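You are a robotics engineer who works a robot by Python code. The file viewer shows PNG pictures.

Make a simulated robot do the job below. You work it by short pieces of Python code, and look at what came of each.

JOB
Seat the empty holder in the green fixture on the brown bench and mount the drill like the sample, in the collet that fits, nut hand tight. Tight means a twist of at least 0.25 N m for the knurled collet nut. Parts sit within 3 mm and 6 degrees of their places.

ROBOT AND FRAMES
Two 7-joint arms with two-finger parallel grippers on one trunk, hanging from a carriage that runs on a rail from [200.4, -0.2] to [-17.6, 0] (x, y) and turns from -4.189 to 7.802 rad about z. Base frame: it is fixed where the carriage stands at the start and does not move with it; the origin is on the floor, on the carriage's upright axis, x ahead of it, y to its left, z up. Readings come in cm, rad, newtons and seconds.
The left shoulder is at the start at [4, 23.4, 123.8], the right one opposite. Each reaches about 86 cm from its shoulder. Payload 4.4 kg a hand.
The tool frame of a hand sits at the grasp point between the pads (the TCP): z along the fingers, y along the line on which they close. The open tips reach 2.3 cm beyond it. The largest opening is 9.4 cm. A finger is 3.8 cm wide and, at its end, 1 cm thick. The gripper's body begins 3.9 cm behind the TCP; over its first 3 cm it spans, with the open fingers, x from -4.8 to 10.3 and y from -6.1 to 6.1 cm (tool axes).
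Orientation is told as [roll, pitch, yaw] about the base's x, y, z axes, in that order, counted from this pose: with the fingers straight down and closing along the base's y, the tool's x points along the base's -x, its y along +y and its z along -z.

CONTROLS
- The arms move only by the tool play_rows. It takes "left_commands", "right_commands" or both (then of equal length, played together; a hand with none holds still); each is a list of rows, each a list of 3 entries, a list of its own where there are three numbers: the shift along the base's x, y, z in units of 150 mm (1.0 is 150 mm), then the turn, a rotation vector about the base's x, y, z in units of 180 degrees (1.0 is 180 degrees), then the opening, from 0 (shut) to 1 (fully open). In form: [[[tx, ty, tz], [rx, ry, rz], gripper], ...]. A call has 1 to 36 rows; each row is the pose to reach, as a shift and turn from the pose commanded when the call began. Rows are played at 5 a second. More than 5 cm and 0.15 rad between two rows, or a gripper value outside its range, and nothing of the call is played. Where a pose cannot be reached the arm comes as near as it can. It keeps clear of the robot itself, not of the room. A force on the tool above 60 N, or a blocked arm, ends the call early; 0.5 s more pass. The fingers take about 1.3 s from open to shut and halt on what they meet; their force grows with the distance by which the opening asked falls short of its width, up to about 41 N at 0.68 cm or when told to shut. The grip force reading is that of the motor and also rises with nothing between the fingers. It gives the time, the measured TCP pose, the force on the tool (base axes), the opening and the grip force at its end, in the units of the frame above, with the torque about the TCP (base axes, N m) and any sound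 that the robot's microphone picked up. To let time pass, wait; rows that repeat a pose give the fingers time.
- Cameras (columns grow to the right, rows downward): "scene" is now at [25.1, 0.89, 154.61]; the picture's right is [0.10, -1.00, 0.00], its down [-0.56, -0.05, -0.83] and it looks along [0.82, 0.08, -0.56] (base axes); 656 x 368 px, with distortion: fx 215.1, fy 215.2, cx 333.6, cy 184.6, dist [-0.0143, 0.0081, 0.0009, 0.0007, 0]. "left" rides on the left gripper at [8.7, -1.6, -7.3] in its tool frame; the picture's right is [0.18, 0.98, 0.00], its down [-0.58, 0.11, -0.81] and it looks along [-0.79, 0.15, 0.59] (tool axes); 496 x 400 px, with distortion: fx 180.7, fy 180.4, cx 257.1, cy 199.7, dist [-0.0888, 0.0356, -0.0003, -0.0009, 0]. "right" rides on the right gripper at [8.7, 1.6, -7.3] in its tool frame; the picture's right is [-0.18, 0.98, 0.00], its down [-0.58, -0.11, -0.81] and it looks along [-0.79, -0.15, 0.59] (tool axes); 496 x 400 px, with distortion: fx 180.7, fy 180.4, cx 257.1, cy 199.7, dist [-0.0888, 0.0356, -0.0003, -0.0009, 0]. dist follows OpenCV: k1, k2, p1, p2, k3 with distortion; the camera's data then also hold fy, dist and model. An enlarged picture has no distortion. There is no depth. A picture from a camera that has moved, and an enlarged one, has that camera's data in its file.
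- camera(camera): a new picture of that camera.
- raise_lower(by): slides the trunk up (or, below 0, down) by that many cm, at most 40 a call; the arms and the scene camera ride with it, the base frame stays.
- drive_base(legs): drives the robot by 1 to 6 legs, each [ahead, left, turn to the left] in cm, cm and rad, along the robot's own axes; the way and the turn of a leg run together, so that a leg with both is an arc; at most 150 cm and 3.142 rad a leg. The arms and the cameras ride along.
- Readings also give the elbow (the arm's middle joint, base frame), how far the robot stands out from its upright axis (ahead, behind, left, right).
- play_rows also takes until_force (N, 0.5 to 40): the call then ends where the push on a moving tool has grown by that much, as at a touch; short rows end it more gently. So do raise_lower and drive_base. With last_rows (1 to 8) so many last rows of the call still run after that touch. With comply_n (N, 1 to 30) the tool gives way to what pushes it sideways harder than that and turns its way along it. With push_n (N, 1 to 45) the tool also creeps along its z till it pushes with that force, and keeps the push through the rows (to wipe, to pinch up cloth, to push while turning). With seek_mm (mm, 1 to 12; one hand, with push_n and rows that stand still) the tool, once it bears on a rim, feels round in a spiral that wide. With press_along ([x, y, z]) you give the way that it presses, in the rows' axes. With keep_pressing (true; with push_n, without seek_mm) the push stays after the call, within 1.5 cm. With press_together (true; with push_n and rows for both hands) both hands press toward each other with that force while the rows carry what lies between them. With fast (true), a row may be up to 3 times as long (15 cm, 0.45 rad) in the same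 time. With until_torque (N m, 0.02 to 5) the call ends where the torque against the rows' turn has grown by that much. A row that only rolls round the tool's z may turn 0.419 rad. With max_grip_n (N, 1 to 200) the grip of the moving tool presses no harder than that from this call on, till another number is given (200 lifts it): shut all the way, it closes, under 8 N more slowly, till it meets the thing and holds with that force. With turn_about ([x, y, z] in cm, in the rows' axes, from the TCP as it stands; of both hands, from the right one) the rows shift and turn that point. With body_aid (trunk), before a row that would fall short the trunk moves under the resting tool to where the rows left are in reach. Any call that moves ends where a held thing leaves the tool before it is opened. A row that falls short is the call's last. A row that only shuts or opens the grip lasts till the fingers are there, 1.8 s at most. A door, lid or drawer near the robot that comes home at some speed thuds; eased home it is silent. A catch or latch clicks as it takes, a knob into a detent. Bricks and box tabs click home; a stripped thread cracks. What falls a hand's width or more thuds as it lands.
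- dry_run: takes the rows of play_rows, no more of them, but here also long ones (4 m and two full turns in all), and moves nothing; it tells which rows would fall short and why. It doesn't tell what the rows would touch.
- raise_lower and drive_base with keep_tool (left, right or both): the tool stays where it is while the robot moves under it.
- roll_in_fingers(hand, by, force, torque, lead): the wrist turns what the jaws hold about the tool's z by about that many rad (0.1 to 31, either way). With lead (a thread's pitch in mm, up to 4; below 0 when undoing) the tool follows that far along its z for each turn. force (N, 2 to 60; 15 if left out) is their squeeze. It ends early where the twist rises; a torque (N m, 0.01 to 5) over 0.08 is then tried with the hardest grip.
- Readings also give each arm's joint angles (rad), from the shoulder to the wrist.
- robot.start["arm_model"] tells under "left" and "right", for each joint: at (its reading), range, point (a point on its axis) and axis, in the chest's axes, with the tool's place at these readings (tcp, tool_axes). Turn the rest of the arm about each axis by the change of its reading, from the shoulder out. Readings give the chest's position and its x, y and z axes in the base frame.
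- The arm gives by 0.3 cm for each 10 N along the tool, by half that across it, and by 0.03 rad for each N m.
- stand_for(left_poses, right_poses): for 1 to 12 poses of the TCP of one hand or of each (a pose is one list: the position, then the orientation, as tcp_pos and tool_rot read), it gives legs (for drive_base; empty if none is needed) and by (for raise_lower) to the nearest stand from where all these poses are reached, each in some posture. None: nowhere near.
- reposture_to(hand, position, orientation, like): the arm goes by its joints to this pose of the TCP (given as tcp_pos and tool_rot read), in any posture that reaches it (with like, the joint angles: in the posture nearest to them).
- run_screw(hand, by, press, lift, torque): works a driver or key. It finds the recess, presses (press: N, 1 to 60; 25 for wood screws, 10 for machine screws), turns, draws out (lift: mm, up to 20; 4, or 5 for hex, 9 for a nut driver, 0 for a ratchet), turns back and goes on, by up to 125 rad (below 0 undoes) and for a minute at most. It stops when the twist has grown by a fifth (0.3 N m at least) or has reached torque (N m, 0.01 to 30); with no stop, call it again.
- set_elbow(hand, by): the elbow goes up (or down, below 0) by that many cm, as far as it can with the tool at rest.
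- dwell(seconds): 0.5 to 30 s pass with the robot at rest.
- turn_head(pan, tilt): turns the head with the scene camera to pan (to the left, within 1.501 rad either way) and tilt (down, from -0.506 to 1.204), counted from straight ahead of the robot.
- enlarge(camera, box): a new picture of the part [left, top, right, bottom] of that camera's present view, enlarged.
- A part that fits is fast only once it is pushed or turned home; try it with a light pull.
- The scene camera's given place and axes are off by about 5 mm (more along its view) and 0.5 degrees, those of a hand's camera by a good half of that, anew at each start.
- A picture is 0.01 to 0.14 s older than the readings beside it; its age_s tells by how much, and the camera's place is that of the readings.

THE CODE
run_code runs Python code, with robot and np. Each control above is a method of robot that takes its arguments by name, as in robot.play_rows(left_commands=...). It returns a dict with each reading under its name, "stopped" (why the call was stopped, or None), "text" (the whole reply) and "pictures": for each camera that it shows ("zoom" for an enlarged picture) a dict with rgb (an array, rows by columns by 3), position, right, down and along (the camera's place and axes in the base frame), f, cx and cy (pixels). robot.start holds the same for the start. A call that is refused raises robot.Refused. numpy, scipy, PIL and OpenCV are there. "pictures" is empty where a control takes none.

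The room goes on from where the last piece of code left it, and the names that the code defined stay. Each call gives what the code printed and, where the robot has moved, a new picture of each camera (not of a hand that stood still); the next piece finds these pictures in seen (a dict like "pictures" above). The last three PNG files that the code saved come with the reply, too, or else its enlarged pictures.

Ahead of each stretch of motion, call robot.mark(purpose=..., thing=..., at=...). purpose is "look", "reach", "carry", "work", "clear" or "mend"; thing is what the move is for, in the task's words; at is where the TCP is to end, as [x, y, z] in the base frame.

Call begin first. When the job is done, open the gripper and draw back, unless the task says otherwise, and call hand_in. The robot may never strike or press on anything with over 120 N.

Request:
begin()

```text
The code runs in /workdir/runs/start0.
time_s: 0.0
left_tcp_pos: [51.15, 28.74, 116.59]
left_tool_rot: [-0.002, -0.001, 0.002]
left_wrist_force: [-1.1, -0.3, -0.7]
left_moment: [-0.03, -0.01, 0.01]
left_width: 9.39
left_grasp_force: 0.1
left_joint angles: [1.326, 0.852, -0.97, 1.812, 1.504, -2.011, 0.897]
left_elbow: [30.14, 49.82, 119.3]
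right_tcp_pos: [60.21, -15.52, 120.5]
right_tool_rot: [0.001, 0.001, 0.0]
right_wrist_force: [0.6, -0.6, -0.1]
right_moment: [0.03, -0.01, 0.0]
right_width: 9.43
right_grasp_force: 0.1
right_joint angles: [1.517, 0.431, -1.087, 1.372, 1.421, -2.011, 0.894]
right_elbow: [39.37, -36.7, 123.43]
trunk travel left (down, up): [-37.5, 39.5]
robot x, y, heading: [-0.11, -0.07, -0.0]
stands out: [65.7, 9.4, 58.2, 45.0]
chest position: [0.05, -0.07, 123.8]
chest axes: [[1.0, 0.0, 0.0], [0.0, 1.0, 0.0], [0.0, 0.0, 1.0]]
head pan, tilt: [0.098, 0.597]
at 0 s; pictures: scene, right, left
```

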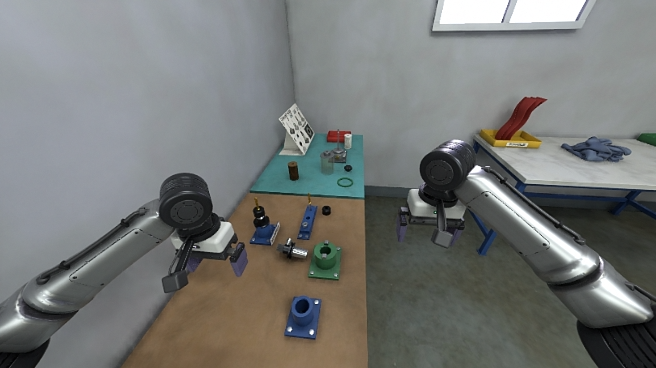

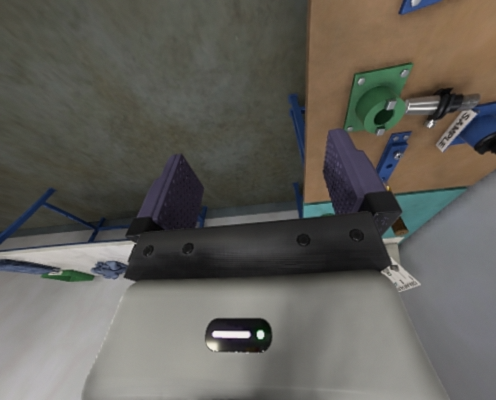

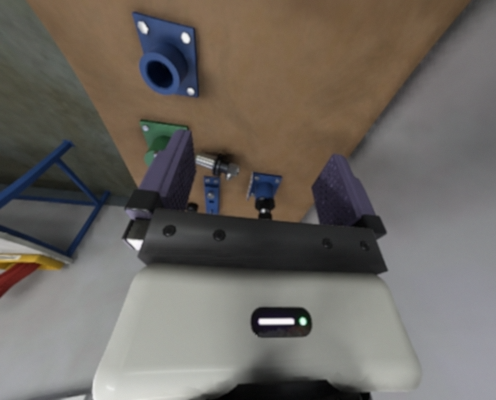

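```python
import numpy as np, cv2
from PIL import Image
print(robot.start.keys())
for k,v in robot.start.items():
    if k not in('pictures','text'): print(k,v)
for n,p in robot.start['pictures'].items():
    print(n,{k:v for k,v in p.items() if k!='rgb'})
r=robot.enlarge(camera='scene',box=[235,180,365,290])
print(r['text'])
Z1=r['pictures']['zoom']
print({k:v for k,v in Z1.items() if k!='rgb'},Z1['rgb'].shape)
```

```text
dict_keys(['stopped', 'text', 'time_s', 'left_tcp_pos', 'left_tool_rot', 'left_wrist_force', 'left_moment', 'left_width', 'left_grasp_force', 'left_joint angles', 'left_elbow', 'right_tcp_pos', 'right_tool_rot', 'right_wrist_force', 'right_moment', 'right_width', 'right_grasp_force', 'right_joint angles', 'right_elbow', 'trunk travel left (down, up)', 'robot x, y, heading', 'stands out', 'chest position', 'chest axes', 'head pan, tilt', 'pictures', 'arm_model'])
stopped None
time_s 0.0
left_tcp_pos [51.15, 28.74, 116.59]
left_tool_rot [-0.002, -0.001, 0.002]
left_wrist_force [-1.1, -0.3, -0.7]
left_moment [-0.03, -0.01, 0.01]
left_width 9.39
left_grasp_force 0.1
left_joint angles [1.326, 0.852, -0.97, 1.812, 1.504, -2.011, 0.897]
left_elbow [30.14, 49.82, 119.3]
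right_tcp_pos [60.21, -15.52, 120.5]
right_tool_rot [0.001, 0.001, 0.0]
right_wrist_force [0.6, -0.6, -0.1]
right_moment [0.03, -0.01, 0.0]
right_width 9.43
right_grasp_force 0.1
right_joint angles [1.517, 0.431, -1.087, 1.372, 1.421, -2.011, 0.894]
right_elbow [39.37, -36.7, 123.43]
trunk travel left (down, up) [-37.5, 39.5]
robot x, y, heading [-0.11, -0.07, -0.0]
stands out [65.7, 9.4, 58.2, 45.0]
chest position [0.05, -0.07, 123.8]
chest axes [[1.0, 0.0, 0.0], [0.0, 1.0, 0.0], [0.0, 0.0, 1.0]]
head pan, tilt [0.098, 0.597]
arm_model {'left': {'at': [1.32645, 0.85207, -0.9697, 1.81218, 1.50517, -2.0101, 0.89692], 'range': [[-1.15192, 2.96706], [-0.40143, 2.56563], [-2.56563, 2.56563], [0.03491, 2.51327], [-2.86234, 2.86234], [-2.00713, 2.00713], [-3.00197, 3.00197]], 'point': [[4.0, 16.14, 0.0], [4.0, 23.44, 0.0], [11.18, 31.89, -1.79], [30.24, 49.92, -4.72], [38.61, 44.43, -0.47], [51.12, 28.78, 8.94], [51.12, 28.78, 3.44]], 'axis': [[0.0, -1.0, 0.0], [0.2418, 0.0, 0.9703], [-0.6389, -0.7526, 0.1592], [0.2136, -0.3724, -0.9031], [-0.5648, 0.7072, -0.4252], [-0.7814, -0.6241, 0.0], [0.0, 0.0, 1.0]], 'slides': [False, False, False, False, False, False, False], 'tcp': [51.12, 28.78, -7.26], 'tool_axes': [[-1.0, -0.0001, 0.0], [-0.0001, 1.0, 0.0], [0.0, 0.0, -1.0]]}, 'right': {'at': [1.51704, 0.43197, -1.08804, 1.372, 1.42035, -2.0101, 0.89361], 'range': [[-1.15192, 2.96706], [-0.40143, 2.56563], [-2.56563, 2.56563], [0.03491, 2.51327], [-2.86234, 2.86234], [-2.00713, 2.00713], [-3.00197, 3.00197]], 'point': [[4.0, -16.14, 0.0], [4.0, -23.43, 0.0], [14.19, -28.14, -0.55], [39.2, -36.6, -0.44], [47.63, -31.02, 3.57], [60.17, -15.4, 12.98], [60.17, -15.4, 7.48]], 'axis': [[0.0, -1.0, 0.0], [-0.0537, 0.0, -0.9986], [0.9069, -0.4186, -0.0487], [-0.1465, -0.4216, 0.8949], [0.5664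, 0.7059, 0.4253], [0.7799, -0.6259, 0.0003], [0.0002, -0.0002, -1.0]], 'slides': [False, False, False, False, False, False, False], 'tcp': [60.17, -15.4, -3.22], 'tool_axes': [[-1.0, -0.0008, -0.0002], [-0.0008, 1.0, -0.0002], [0.0002, -0.0002, -1.0]]}}
scene {'position': array([ 25.1 ,   0.89, 154.61]), 'right': array([ 0.0975, -0.9952,  0.    ]), 'down': array([-0.5587, -0.0547, -0.8275]), 'along': array([ 0.8236,  0.0807, -0.5614]), 'f': 215.1, 'cx': 333.6, 'cy': 184.6, 'fy': 215.2, 'dist': array([-0.0143,  0.0081,  0.0009,  0.0007,  0.    ]), 'model': 'radial', 'age_s': 0.036}
right {'position': array([ 51.48, -13.78, 127.89]), 'right': array([1.829e-01, 9.832e-01, 3.000e-04]), 'down': array([ 0.5812, -0.1083,  0.8065]), 'along': array([ 0.793 , -0.1473, -0.5912]), 'f': 180.7, 'cx': 257.1, 'cy': 199.7, 'fy': 180.4, 'dist': array([-0.0888,  0.0356, -0.0003, -0.0009,  0.    ]), 'model': 'radial', 'age_s': 0.027}
left {'position': array([ 42.43,  27.24, 123.97]), 'right': array([-0.1843,  0.9829,  0.0017]), 'down': array([0.5814, 0.1076, 0.8065]), 'along': array([ 0.7925,  0.1497, -0.5912]), 'f': 180.7, 'cx': 257.1, 'cy': 199.7, 'fy': 180.4, 'dist': array([-0.0888,  0.0356, -0.0003, -0.0009,  0.    ]), 'model': 'radial', 'age_s': 0.025}
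3.38 times; it has an f, cx and cy of its own
{'position': array([ 25.1 ,   0.89, 154.61]), 'right': array([ 0.0975, -0.9952,  0.    ]), 'down': array([-0.5587, -0.0547, -0.8275]), 'along': array([ 0.8236,  0.0807, -0.5614]), 'f': 727.1, 'cx': 442.4, 'cy': 15.6, 'age_s': 0.036} (373, 656, 3)
at 0 s; pictures: 002_zoom.png
```

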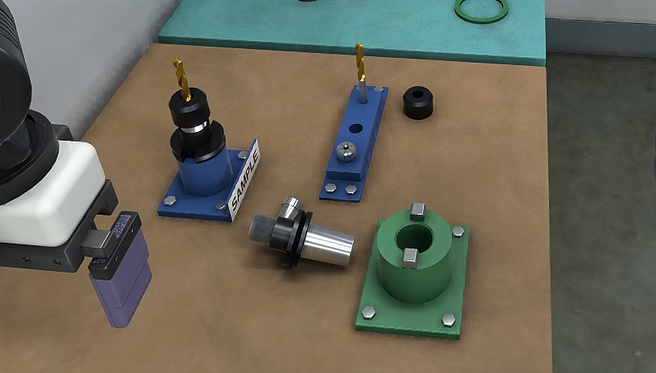

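```python
def zoom(cam,box,name=None):
    r=robot.enlarge(camera=cam,box=box)
    z=r['pictures']['zoom']
    if name: Image.fromarray(z['rgb']).save(name+'.png')
    return z
Za=zoom('scene',[268,228,344,286],'za')
Zb=zoom('scene',[288,188,342,246],'zb')
Zc=zoom('scene',[240,192,294,250],'zc')
for z in (Za,Zb,Zc): print(z['f'],z['cx'],z['cy'],z['rgb'].shape)
```

```text
1376.2 505.3 -277.4 (373, 656, 3)
1384.0 448.0 -22.0 (373, 656, 3)
1380.1 756.2 -47.6 (373, 656, 3)
at 0 s; pictures: za.png, zb.png, zc.png
```

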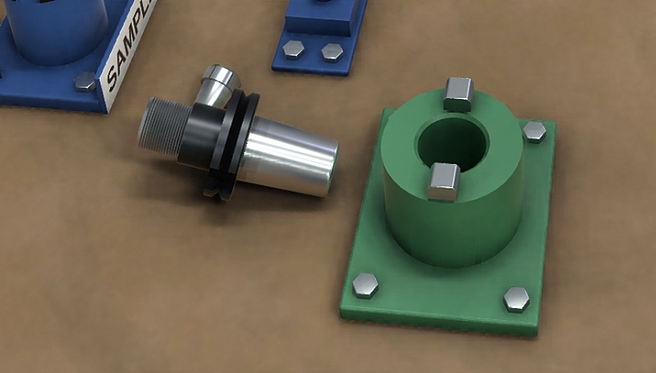

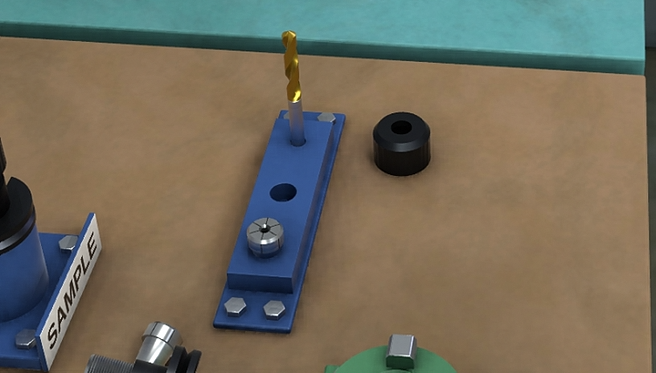

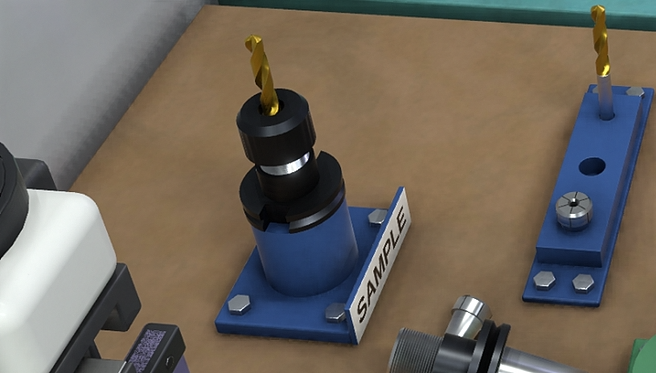

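```python
Ra=zoom('right',[335,55,496,175],'ra')
La=zoom('left',[175,140,295,230],'la')
Lb=zoom('left',[120,5,220,175],'lb')
for z in (Ra,La,Lb): print(z['f'],z['cx'],z['cy'],z['rgb'].shape)
```

```text
527.0 -231.6 456.8 (394, 496, 3)
731.4 340.4 258.5 (394, 496, 3)
393.3 445.6 448.4 (394, 496, 3)
at 0 s; pictures: ra.png, la.png, lb.png
```

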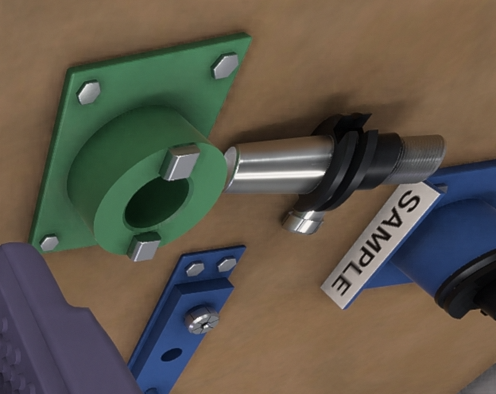

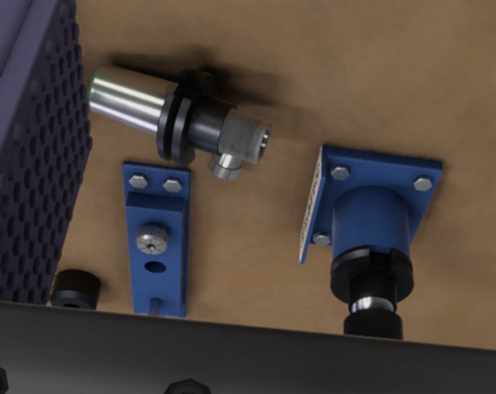

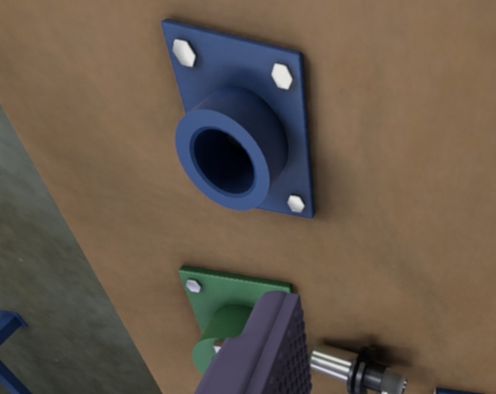

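```python
def ray(c,u,v):
    if 'dist' in c:
        K=np.array([[c['f'],0,c['cx']],[0,c.get('fy',c['f']),c['cy']],[0,0,1.]])
        x,y=cv2.undistortPoints(np.array([[[u,v]]],float),K,np.array(c['dist']))[0,0]
    else:
        x=(u-c['cx'])/c['f']; y=(v-c['cy'])/c['f']
    d=x*c['right']+y*c['down']+c['along']
    return np.array(c['position'],float),d/np.linalg.norm(d)
def tri(*obs):
    A=np.zeros((3,3));b=np.zeros(3);rs=[ray(*o) for o in obs]
    for p,d in rs:
        M=np.eye(3)-np.outer(d,d);A+=M;b+=M@p
    X=np.linalg.solve(A,b)
    return X,[round(float(np.linalg.norm(np.cross(X-p,d))),2) for p,d in rs]
def onz(c,u,v,z):
    p,d=ray(c,u,v); return p+d*(z-p[2])/d[2]
def proj(c,X):
    X=np.atleast_2d(np.array(X,float))-c['position']
    q=np.stack([X@c['right'],X@c['down'],X@c['along']],1)
    if 'dist' in c:
        K=np.array([[c['f'],0,c['cx']],[0,c.get('fy',c['f']),c['cy']],[0,0,1.]])
        return cv2.projectPoints(q,np.zeros(3),np.zeros(3),K,np.array(c['dist']))[0][:,0]
    return np.stack([c['cx']+c['f']*q[:,0]/q[:,2],c['cy']+c['f']*q[:,1]/q[:,2]],1)
np.set_printoptions(precision=3,suppress=True)
P={'g_nl':[(Za,366,285),(Ra,226,66)],'g_nr':[(Za,516,298),(Ra,88,92),(Lb,193,286)],'g_fr':[(Za,534,131),(Ra,48,242)],
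'lug_n':[(Za,444,175),(Ra,182,164)],'lug_f':[(Za,459,88),(Ra,145,249)],
'rb_l':[(Za,293,48),(Ra,227,264),(La,173,185)],'rb_r':[(Za,332,51),(Ra,195,269),(La,138,181)],
'col':[(Zb,265,228),(Ra,203,322),(La,152,243)],'hole':[(Zb,283,191),(Ra,171,355),(La,155,267)],
's1':[(Zc,239,303),(La,423,183)],'s2':[(Zc,335,312),(La,339,172)],'s3':[(Zc,377,216),(La,321,239)],
'drillbase':[(Zb,297,141),(La,155,303)],'nuttop':[(Zb,401,127),(La,73,305)],
'col2':[(Za,220,78),(Ra,301,222),(La,225,171)],
'hthread':[(Za,147,124),(Ra,442,152),(La,265,142)],'htail':[(Za,334,168),(Ra,229,168),(La,92,90)]}
for k,o in P.items(): print(k,*tri(*o))
```

```text
g_nl [69.007 12.845 87.458] [0.18, 0.18]
g_nr [70.055  5.201 85.633] [0.5, 0.31, 0.3]
g_fr [80.042  4.542 87.538] [0.08, 0.08]
lug_n [71.636  8.733 93.668] [0.05, 0.05]
lug_f [77.524  8.666 93.735] [0.04, 0.04]
rb_l [87.136 21.881 85.202] [0.68, 0.32, 0.4]
rb_r [87.131 19.215 85.228] [0.67, 0.33, 0.38]
col [91.545 20.574 87.878] [0.71, 0.36, 0.39]
hole [97.017 20.512 86.409] [0.7, 0.34, 0.39]
s1 [85.758 42.309 82.511] [0.35, 0.35]
s2 [84.874 35.059 83.365] [0.29, 0.29]
s3 [93.398 34.986 83.733] [0.27, 0.27]
drillbase [104.349  20.439  85.167] [0.39, 0.39]
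nuttop [106.594  12.613  85.097] [0.2, 0.2]
col2 [83.686 25.78  85.789] [0.63, 0.34, 0.56]
hthread [76.509 28.084 89.711] [0.96, 0.38, 0.65]
htail [77.003 16.843 86.489] [0.59, 0.29, 0.37]
at 0 s; pictures: none, as the robot has not moved
```

```python
def up(z,box,s,name=None):
    x0,y0,x1,y1=box
    im=cv2.resize(z['rgb'][y0:y1,x0:x1],None,fx=s,fy=s,interpolation=cv2.INTER_CUBIC)
    c=dict(z); c['rgb']=im; c['f']=z['f']*s; c['cx']=(z['cx']-x0+0.5)*s-0.5; c['cy']=(z['cy']-y0+0.5)*s-0.5
    if 'fy' in c: c['fy']=z['fy']*s
    if name: Image.fromarray(im).save(name+'.png')
    return c
def gam(im,g=0.6): return (255*(im/255.)**g).astype(np.uint8)
def show(c,name,g=0.7): Image.fromarray(gam(c['rgb'],g)).save(name+'.png')
Rh=zoom('right',[402,78,482,140]); Lh=zoom('left',[185,140,255,196])
Zh=up(Za,(120,50,360,220),4); show(Zh,'zh')
Rh2=up(Rh,(0,0,496,394),2); show(Rh2,'rh')
Lh2=up(Lh,(0,0,496,394),2); show(Lh2,'lh')
print(Rh['f'],Lh['f'])
```

```text
1070.9 1243.3
at 0 s; pictures: zh.png, rh.png, lh.png
```

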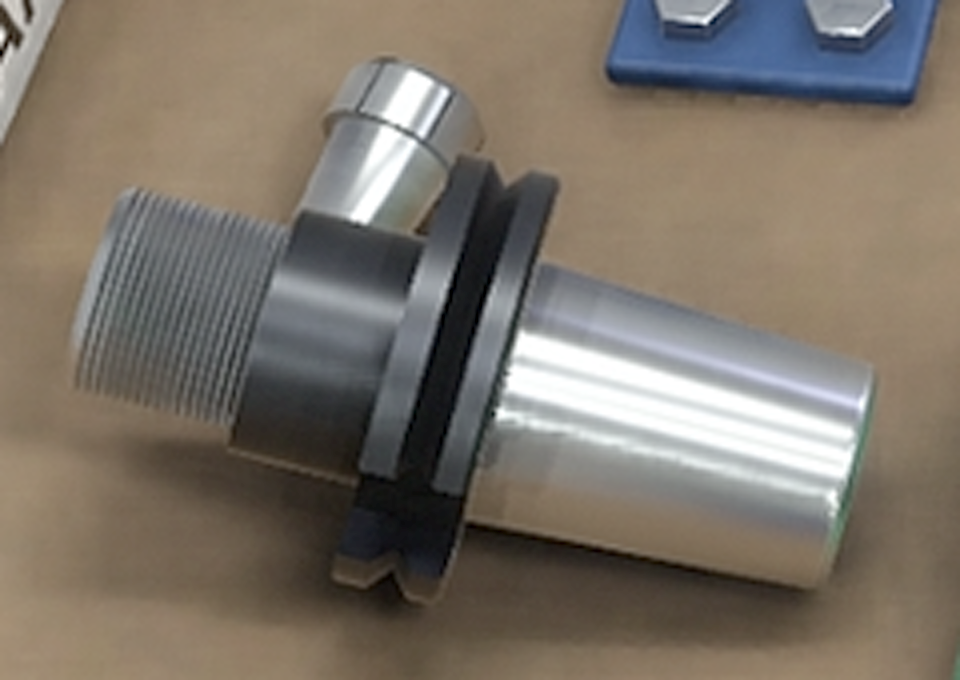

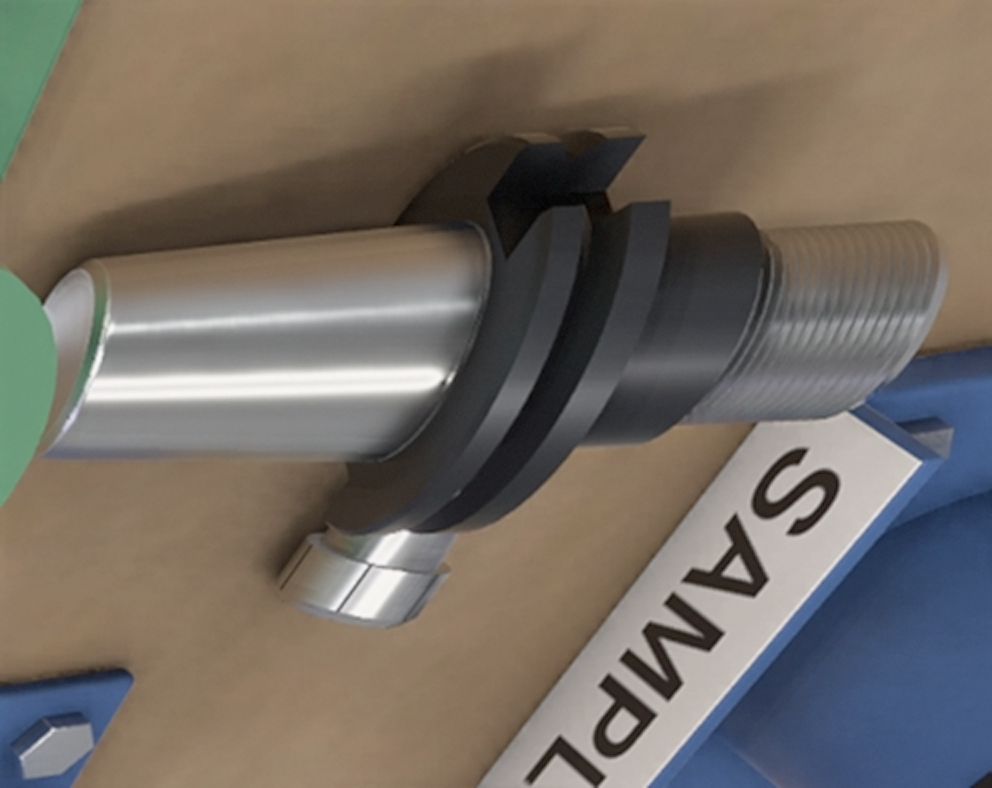

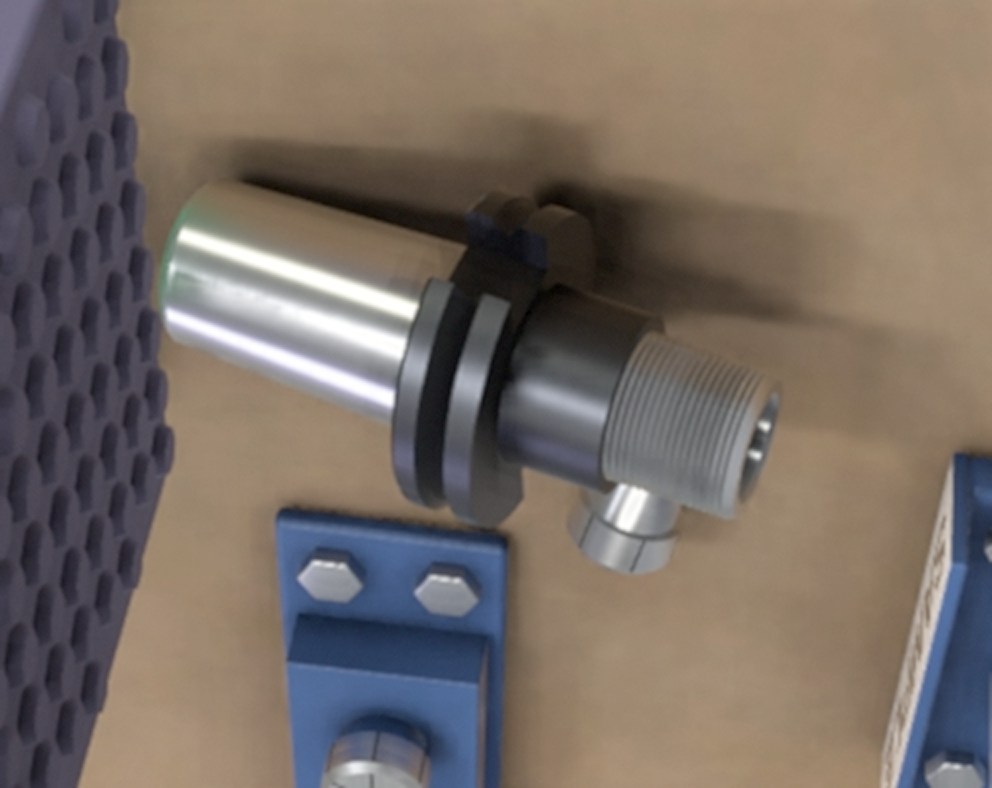

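```python
Zr=up(Zb,(200,20,450,345),3); show(Zr,'zr')
Zs=up(Zc,(200,25,420,350),3); show(Zs,'zs')
Zf=zoom('scene',[395,195,470,255]); Zf2=up(Zf,(0,0,656,373),1.5); show(Zf2,'zf')
```

```text
at 0 s; pictures: zr.png, zs.png, zf.png
```

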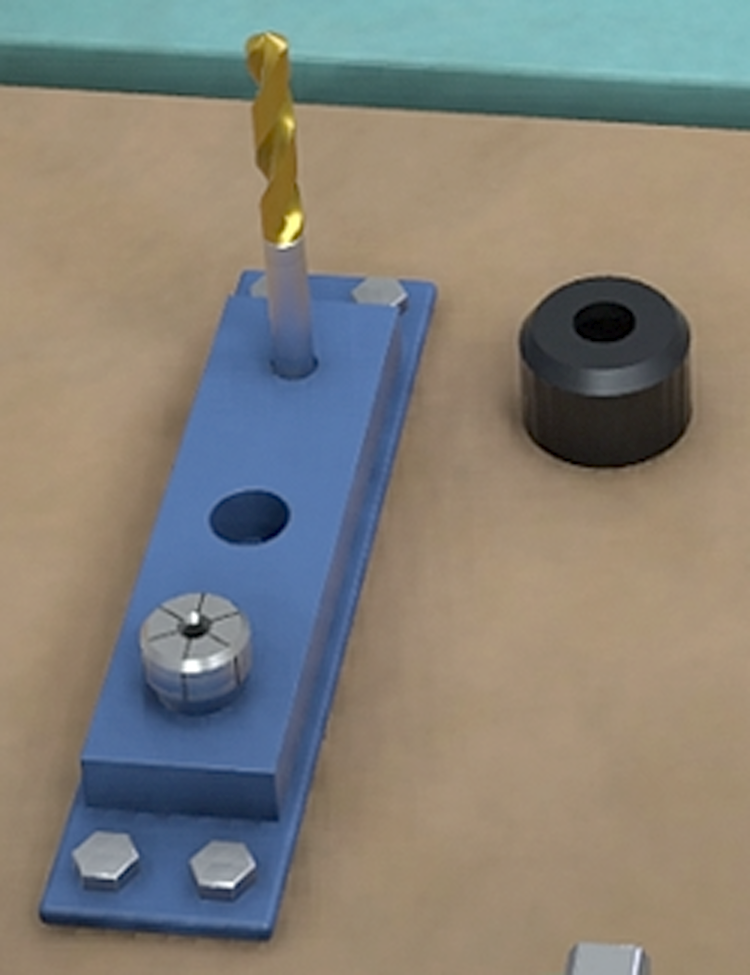

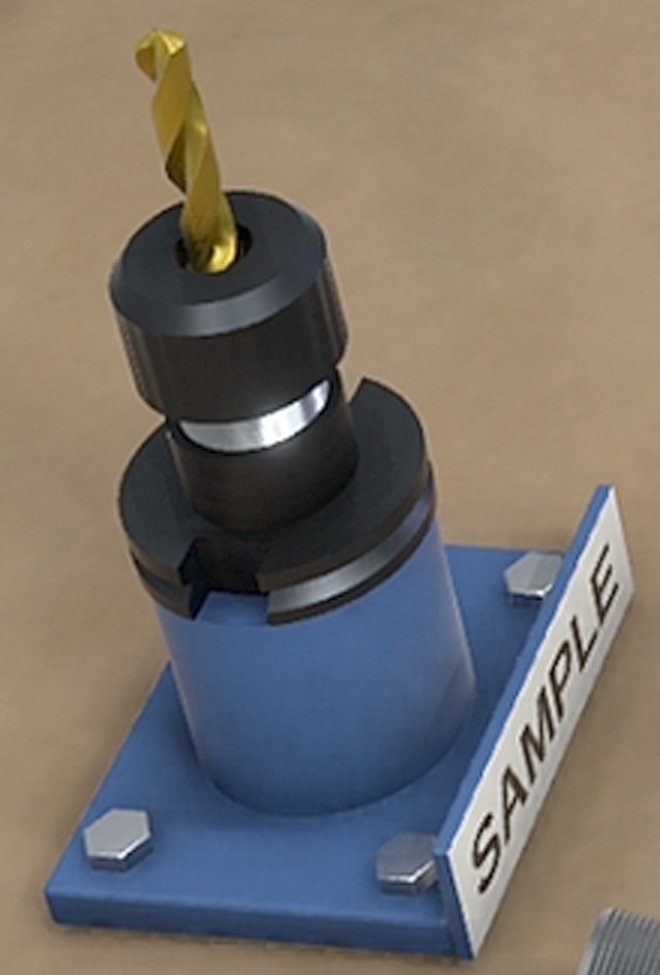

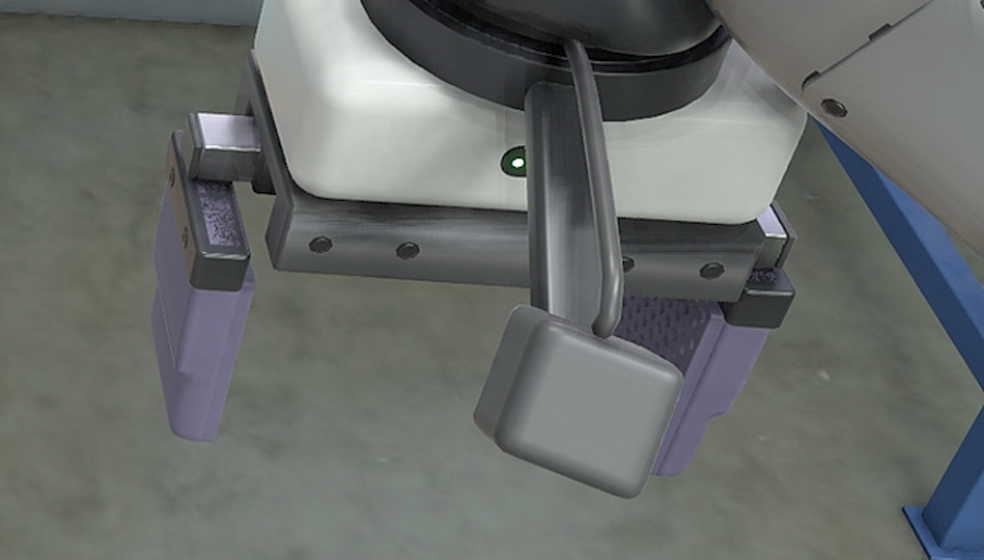

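```python
from scipy.spatial.transform import Rotation as Rot
from scipy.optimize import least_squares
AM=robot.start['arm_model']
R0=np.array([[-1,0,0],[0,1,0],[0,0,-1.]])
def rpy2R(r): return Rot.from_euler('xyz',r).as_matrix()@R0   # columns: tool axes
def R2rpy(R): return Rot.from_matrix(R@R0.T).as_euler('xyz')
def fk(h,q,full=False):
    m=AM[h]; R=np.eye(3); t=np.zeros(3); pts=[]
    for i in range(7):
        p=np.array(m['point'][i]); a=np.array(m['axis'][i]); a=a/np.linalg.norm(a)
        pts.append(R@p+t)
        Ri=Rot.from_rotvec(a*(q[i]-m['at'][i])).as_matrix()
        t=R@(p-Ri@p)+t; R=R@Ri
    P=R@np.array(m['tcp'])+t; RR=R@np.array(m['tool_axes']).T
    return (P,RR,np.array(pts)) if full else (P,RR)
def ik(h,P,R,chest,head,q0,marg=0.03,w=0.02):
    Rc=Rot.from_euler('z',head).as_matrix()
    Pl=Rc.T@(np.array(P)-chest); Rl=Rc.T@R
    rg=np.array(AM[h]['range']); lo=rg[:,0]+marg; hi=rg[:,1]-marg
    q0=np.clip(q0,lo+1e-4,hi-1e-4)
    def f(q):
        p,r=fk(h,q)
        return np.r_[p-Pl,30*Rot.from_matrix(r@Rl.T).as_rotvec(),w*(q-q0)]
    s=least_squares(f,q0,bounds=(lo,hi),xtol=1e-5,ftol=1e-6)
    return s.x,np.linalg.norm(s.fun[:6])
# closer views for calibration
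Rg=zoom('right',[340,58,422,140]); Rk=zoom('right',[368,122,430,195]); Lk=zoom('left',[190,170,290,218])
show(up(Rg,(0,0,496,394),2),'rg'); show(up(Rk,(0,0,496,394),2),'rk'); show(up(Lk,(0,0,496,394),2),'lk')
Rg2=up(Rg,(0,0,496,394),2);Rk2=up(Rk,(0,0,496,394),2);Lk2=up(Lk,(0,0,496,394),2)
```

```text
at 0 s; pictures: rg.png, rk.png, lk.png
```

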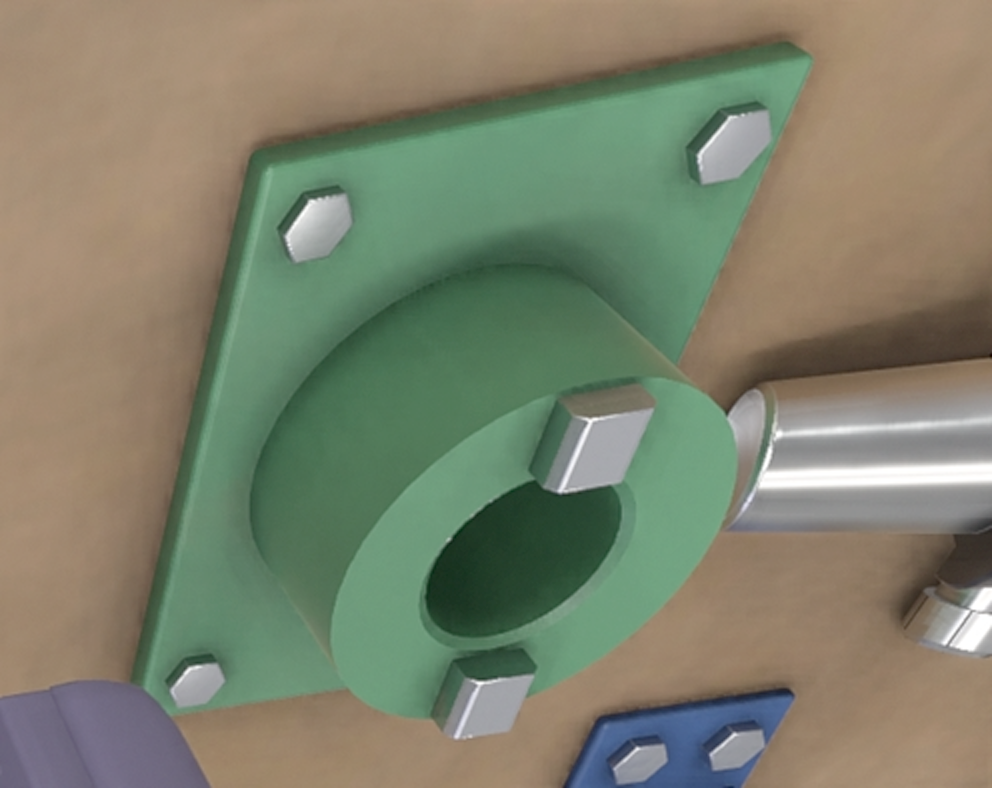

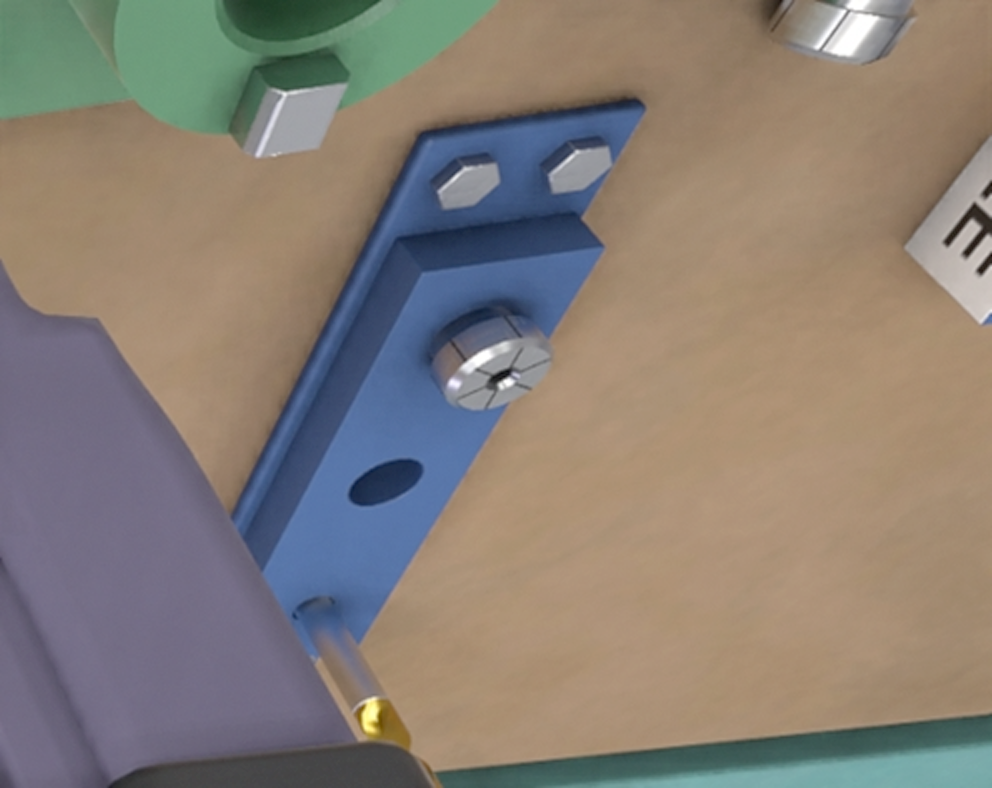

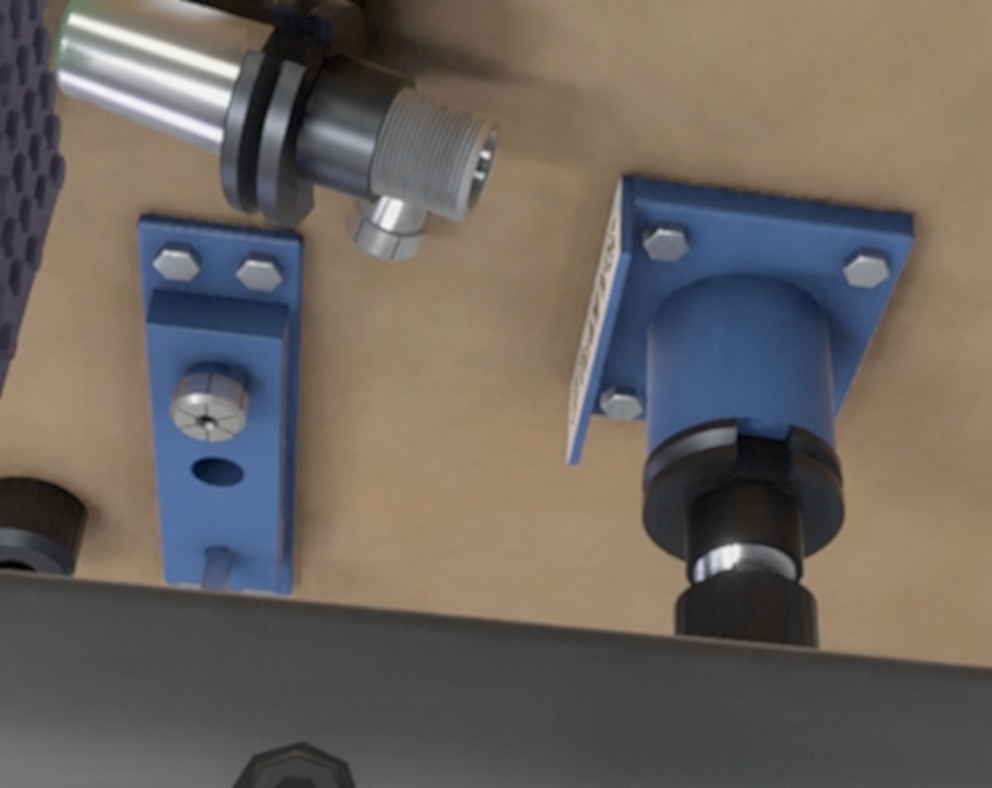

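```python
Zg=up(Za,(330,60,570,350),3); show(Zg,'zg')
Zn0=zoom('scene',[270,288,340,348]); Zn=up(Zn0,(130,0,530,373),2); show(Zn,'zn')
Lb2=up(Lb,(140,0,340,330),3); show(Lb2,'lb2')
```

```text
at 0 s; pictures: zg.png, zn.png, lb2.png
```

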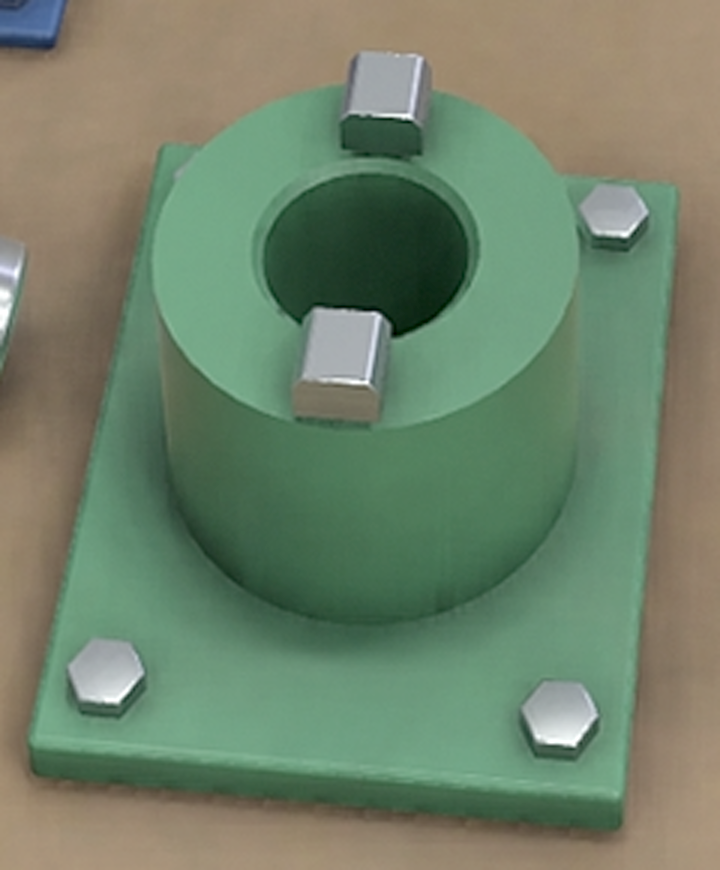

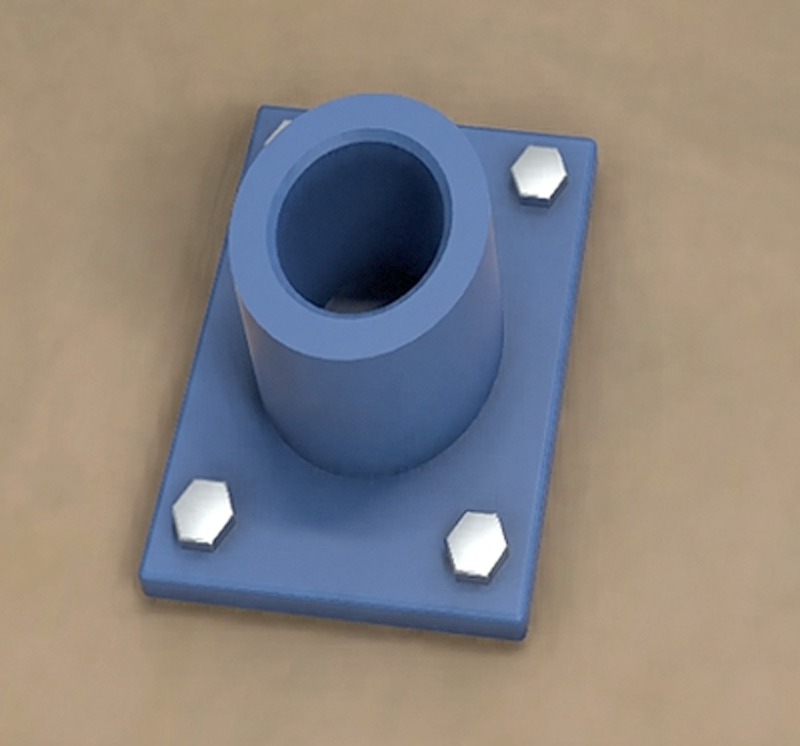

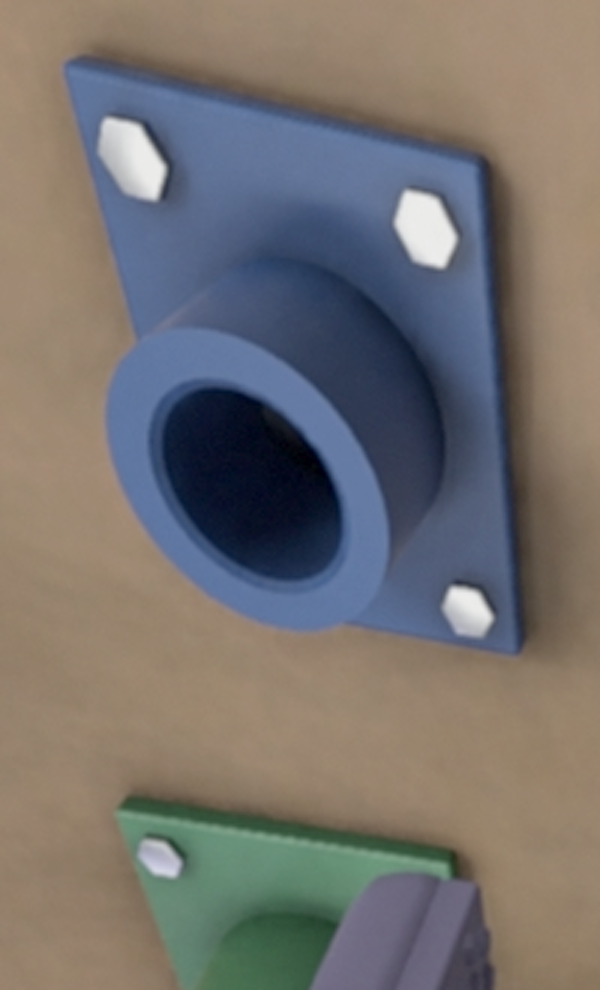

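```python
OBS=[]  # (name, camname, cam, u, v)
def add(cn,c,**kw):
    cc={k:v for k,v in c.items() if k!='rgb'}
    for k,(u,v) in kw.items(): OBS.append((k,cn,cc,u,v))
add('scene',Zg,g_nl=(106,671),g_nr=(560,712),g_fr=(614,211),lug_n=(345,344),lug_f=(388,83))
add('scene',Zn,b_nl=(203,511),b_nr=(477,543),b_fr=(539,172))
add('scene',Zr,rb_l=(106,855),rb_r=(224,864),col=(195,625),hole=(250,517),rk_l=(83,761),rk_r=(277,773),dbase=(295,365),dmid=(285,238))
add('scene',Zs,s1=(117,832),s2=(409,856),s3=(536,573),sg_n=(443,852),sg_f=(604,485))
add('right',Rg2,g_nl=(734,147),g_nr=(319,228),g_fr=(197,685),lug_n=(604,452),lug_f=(490,708))
add('right',Rk2,rb_l=(580,170),rb_r=(469,186),col=(503,380),hole=(386,482),rk_l=(604,246),rk_r=(421,273),dbase=(314,610),dmid=(372,708))
add('left',Lk2,rb_l=(259,276),rb_r=(176,265),col=(208,423),hole=(218,472),rk_l=(284,337),rk_r=(148,323),s1=(866,271),s2=(665,245),s3=(621,405),sg_n=(626,254),sg_f=(574,463))
add('left',Lb2,b_nl=(426,229),b_nr=(132,159),b_fl=(468,611),g_nr=(159,859))
CAL={'scene':np.zeros(6),'left':np.zeros(6),'right':np.zeros(6)}
def corr(c,cn,cal=None):
    x=(cal or CAL)[cn]
    M=np.stack([c['right'],c['down'],c['along']],1)
    U,_,Vt=np.linalg.svd(M); M=U@Vt
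    M2=M@Rot.from_rotvec(x[3:]).as_matrix()
    d=dict(c); d['position']=np.array(c['position'])+M@x[:3]; d['right'],d['down'],d['along']=M2.T
    return d
SIG={'scene':np.array([.35,.35,.6,.006,.006,.006]),'left':np.array([.2,.2,.35,.004,.004,.004]),'right':np.array([.2,.2,.35,.004,.004,.004])}
LEVEL=[['g_nl','g_nr','g_fr','b_nl','b_nr','b_fr','b_fl','s1','s2','s3'],['lug_n','lug_f'],['rb_l','rb_r'],['hole','rk_l','rk_r','dbase'],['sg_n','sg_f']]
PTS={}
def BA(level=LEVEL,verbose=True,sang=0.0006):
    global CAL
    names=sorted(set(o[0] for o in OBS))
    X0=[]
    for n in names:
        o=[(corr(c,cn),u,v) for k,cn,c,u,v in OBS if k==n]
        X0.append(PTS[n] if n in PTS else (tri(*o)[0] if len(o)>1 else onz(*o[0],86)))
    cams=['scene','left','right']
    def f(x,parts=False):
        cal={c:x[6*i:6*i+6] for i,c in enumerate(cams)}
        X=dict(zip(names,x[18:].reshape(-1,3)))
        r=[];cache={}
        for k,cn,c,u,v in OBS:
            if id(c) not in cache: cache[id(c)]=corr(c,cn,cal)
            cc=cache[id(c)]
            dist=np.linalg.norm(X[k]-cc['position'])
            s=np.hypot(sang,0.03/dist)
            r+=list((proj(cc,X[k])[0]-[u,v])/c['f']/s)
        if parts: return np.array(r).reshape(-1,2)
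        for c in cams: r+=list(cal[c]/SIG[c])
        for g in level:
            g=[n for n in g if n in X]
            z=np.array([X[n][2] for n in g]); r+=list((z-z.mean())/0.03)
        return np.array(r)
    s=least_squares(f,np.r_[np.concatenate([CAL[c] for c in cams]),np.ravel(X0)],loss='soft_l1',f_scale=2)
    CAL={c:s.x[6*i:6*i+6] for i,c in enumerate(cams)}
    cov=np.linalg.pinv(s.jac.T@s.jac); sd=np.sqrt(np.diag(cov))
    for i,n in enumerate(names):
        PTS[n]=s.x[18+3*i:21+3*i]
        if verbose: print(n,PTS[n],sd[18+3*i:21+3*i])
    print(CAL,'cost',s.cost)
    rr=f(s.x,True)
    print([(o[0],o[1],np.round(e,1).tolist()) for o,e in zip(OBS,rr) if np.abs(e).max()>2])
BA()
```

```text
b_fl [59.799 16.941 85.811] [0.287 0.192 0.427]
b_fr [59.809 10.465 85.811] [0.289 0.183 0.427]
b_nl [51.313 16.941 85.81 ] [0.249 0.186 0.426]
b_nr [51.314 10.456 85.81 ] [0.249 0.174 0.426]
col [91.652 20.797 88.121] [0.517 0.244 0.432]
dbase [102.91   20.842  86.195] [0.63  0.266 0.451]
dmid [102.689  20.724  90.538] [0.65  0.285 0.45 ]
g_fr [81.586  5.365 85.806] [0.428 0.194 0.427]
g_nl [70.052 13.915 85.809] [0.347 0.198 0.426]
g_nr [70.026  5.392 85.816] [0.342 0.182 0.427]
hole [97.232 20.8   86.207] [0.574 0.255 0.451]
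lug_f [78.94   9.593 92.279] [0.397 0.196 0.375]
lug_n [72.791  9.652 92.292] [0.353 0.19  0.375]
rb_l [87.32  22.085 85.172] [0.487 0.247 0.454]
rb_r [87.3   19.438 85.172] [0.485 0.234 0.454]
rk_l [89.113 23.    86.184] [0.502 0.254 0.45 ]
rk_r [89.171 18.605 86.184] [0.499 0.233 0.449]
s1 [82.788 41.236 85.811] [0.462 0.367 0.427]
s2 [82.77  34.69  85.811] [0.454 0.317 0.427]
s3 [91.196 34.696 85.81 ] [0.526 0.329 0.427]
sg_f [92.626 33.283 87.452] [0.562 0.32  0.448]
sg_n [81.619 33.261 87.449] [0.465 0.305 0.448]
{'scene': array([-0.133, -0.251, -0.243, -0.   , -0.008,  0.001]), 'left': array([-0.066, -0.071, -0.124, -0.001, -0.   , -0.   ]), 'right': array([ 0.041, -0.015,  0.178,  0.001, -0.003,  0.001])} cost 8.063125703884435
[]
at 0 s; pictures: none, as the robot has not moved
```

```python
cZh,cRh,cLh=corr(Zh,'scene'),corr(Rh2,'right'),corr(Lh2,'left')
for k,o in {'up_thr':[(cZh,360,472),(cRh,669,201),(cLh,511,301)],'up_tail':[(cZh,463,492),(cRh,553,207),(cLh,430,279)],
 'lo_thr':[(cRh,646,135),(cLh,546,237)],'lo_tail':[(cRh,525,146),(cLh,468,213)],'far_thr':[(cZh,462,155),(cLh,522,497)],
 'noseC':[(cLh,760,447),(cZh,105,283)],'colhead':[(cZh,410,105),(cRh,360,585),(cLh,622,535)]}.items(): print(k,*tri(*o))
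def frame(a):
    a=np.array(a,float);a/=np.linalg.norm(a); u=np.cross(a,[0,0,1.]) if abs(a[2])<0.9 else np.cross([0,1.,0],a); u/=np.linalg.norm(u); return u,np.cross(a,u),a
def circ(C,a,r,n=120):
    u,v,a=frame(a); t=np.linspace(0,2*np.pi,n)
    return np.array(C)+r*(np.outer(np.cos(t),u)+np.outer(np.sin(t),v))
def fitcirc(obs,C0,a0,r0,fix_a=True,fix_r=False,fix_z=False):
    # obs: list of (cam,[(u,v)...]) points on the rim
    def unpack(x):
        a=np.array(a0,float)
        if not fix_a:
            u,v,a=frame(a0); a=a+x[4]*u+x[5]*v
        C=x[:3].copy()
        if fix_z: C[2]=C0[2]
        return C,a/np.linalg.norm(a),(r0 if fix_r else x[3])
    def f(x):
        C,a,r=unpack(x); out=[]
        for c,pts in obs:
            q=proj(c,circ(C,a,r,720)); d=np.linalg.norm(C-c['position'])
            A=q[:-1];B=q[1:]-q[:-1]
            for p in pts:
                t=np.clip(((p-A)*B).sum(1)/(B*B).sum(1),0,1); e=p-(A+t[:,None]*B); i=np.argmin((e*e).sum(1))
                out.append((B[i,0]*e[i,1]-B[i,1]*e[i,0])/np.linalg.norm(B[i])/c['f']*d)
        return np.r_[out,1e-4*(x-x0)]
    x0=np.r_[C0,r0,0,0].astype(float)
    s=least_squares(f,x0,diff_step=None)
    return unpack(s.x)+(np.abs(s.fun).max(),)
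cZg,cRg=corr(Zg,'scene'),corr(Rg2,'right')
print('fix top',fitcirc([(cZg,[(153,262),(365,427),(580,260),(240,115),(500,120),(220,385),(520,380)]),(cRg,[(331,645),(737,465),(400,716),(450,452),(660,378),(640,620)])],[75.8,9.6,91.5],[0,0,1],4))
print('fix hole',fitcirc([(cZg,[(264,258),(468,258),(366,174),(290,200),(440,200),(440,314)]),(cRg,[(427,598),(622,515),(470,637),(490,505),(570,598)])],[75.8,9.6,91.3],[0,0,1],2))
cZr=corr(Zr,'scene');cZs=corr(Zs,'scene');cLk=corr(Lk2,'left');cRk=corr(Rk2,'right')
# plate lower corners -> bench height
print('corner',tri((cZg,33,775),(cRg,790,42)),tri((cZg,622,829),(cRg,252,152)))
def onvert(c,u,v,xy):
    p,d=ray(c,u,v); t=((np.array(xy)-p[:2])@d[:2])/(d[:2]@d[:2]); return p+t*d
print('drill tip',onvert(cZr,267,33,PTS['dbase'][:2]),onvert(cZr,285,238,PTS['dbase'][:2]))
sc=(PTS['s1']+PTS['s3'])/2; print('sample',sc)
for n,uv in dict(tip=(160,30),nuttop=(214,246)).items(): print(n,onvert(cZs,*uv,sc[:2]))
```

```text
up_thr [74.568 23.739 88.87 ] [0.05, 0.03, 0.03]
up_tail [74.554 22.233 88.57 ] [0.02, 0.03, 0.04]
lo_thr [74.32  24.194 87.276] [0.03, 0.03]
lo_tail [74.386 22.697 86.832] [0.04, 0.04]
far_thr [81.015 24.04  87.913] [0.16, 0.16]
noseC [77.741 28.636 88.581] [0.04, 0.04]
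colhead [83.921 26.006 85.658] [0.09, 0.15, 0.07]
fix top (array([75.842,  9.654, 91.174]), array([0., 0., 1.]), np.float64(4.038474536626209), np.float64(0.12940350623183317))
fix hole (array([75.84 ,  9.69 , 91.006]), array([0., 0., 1.]), np.float64(1.9495749984720787), np.float64(0.05344508227149543))
corner (array([68.8  , 15.163, 84.256]), [0.02, 0.02]) (array([68.793,  4.142, 84.277]), [0.0, 0.0])
drill tip [102.918  20.81   96.525] [102.92   20.801  90.268]
sample [86.992 37.966 85.81 ]
tip [ 87.015  37.926 104.74 ]
nuttop [86.987 37.974 99.135]
at 0 s; pictures: none, as the robot has not moved
```

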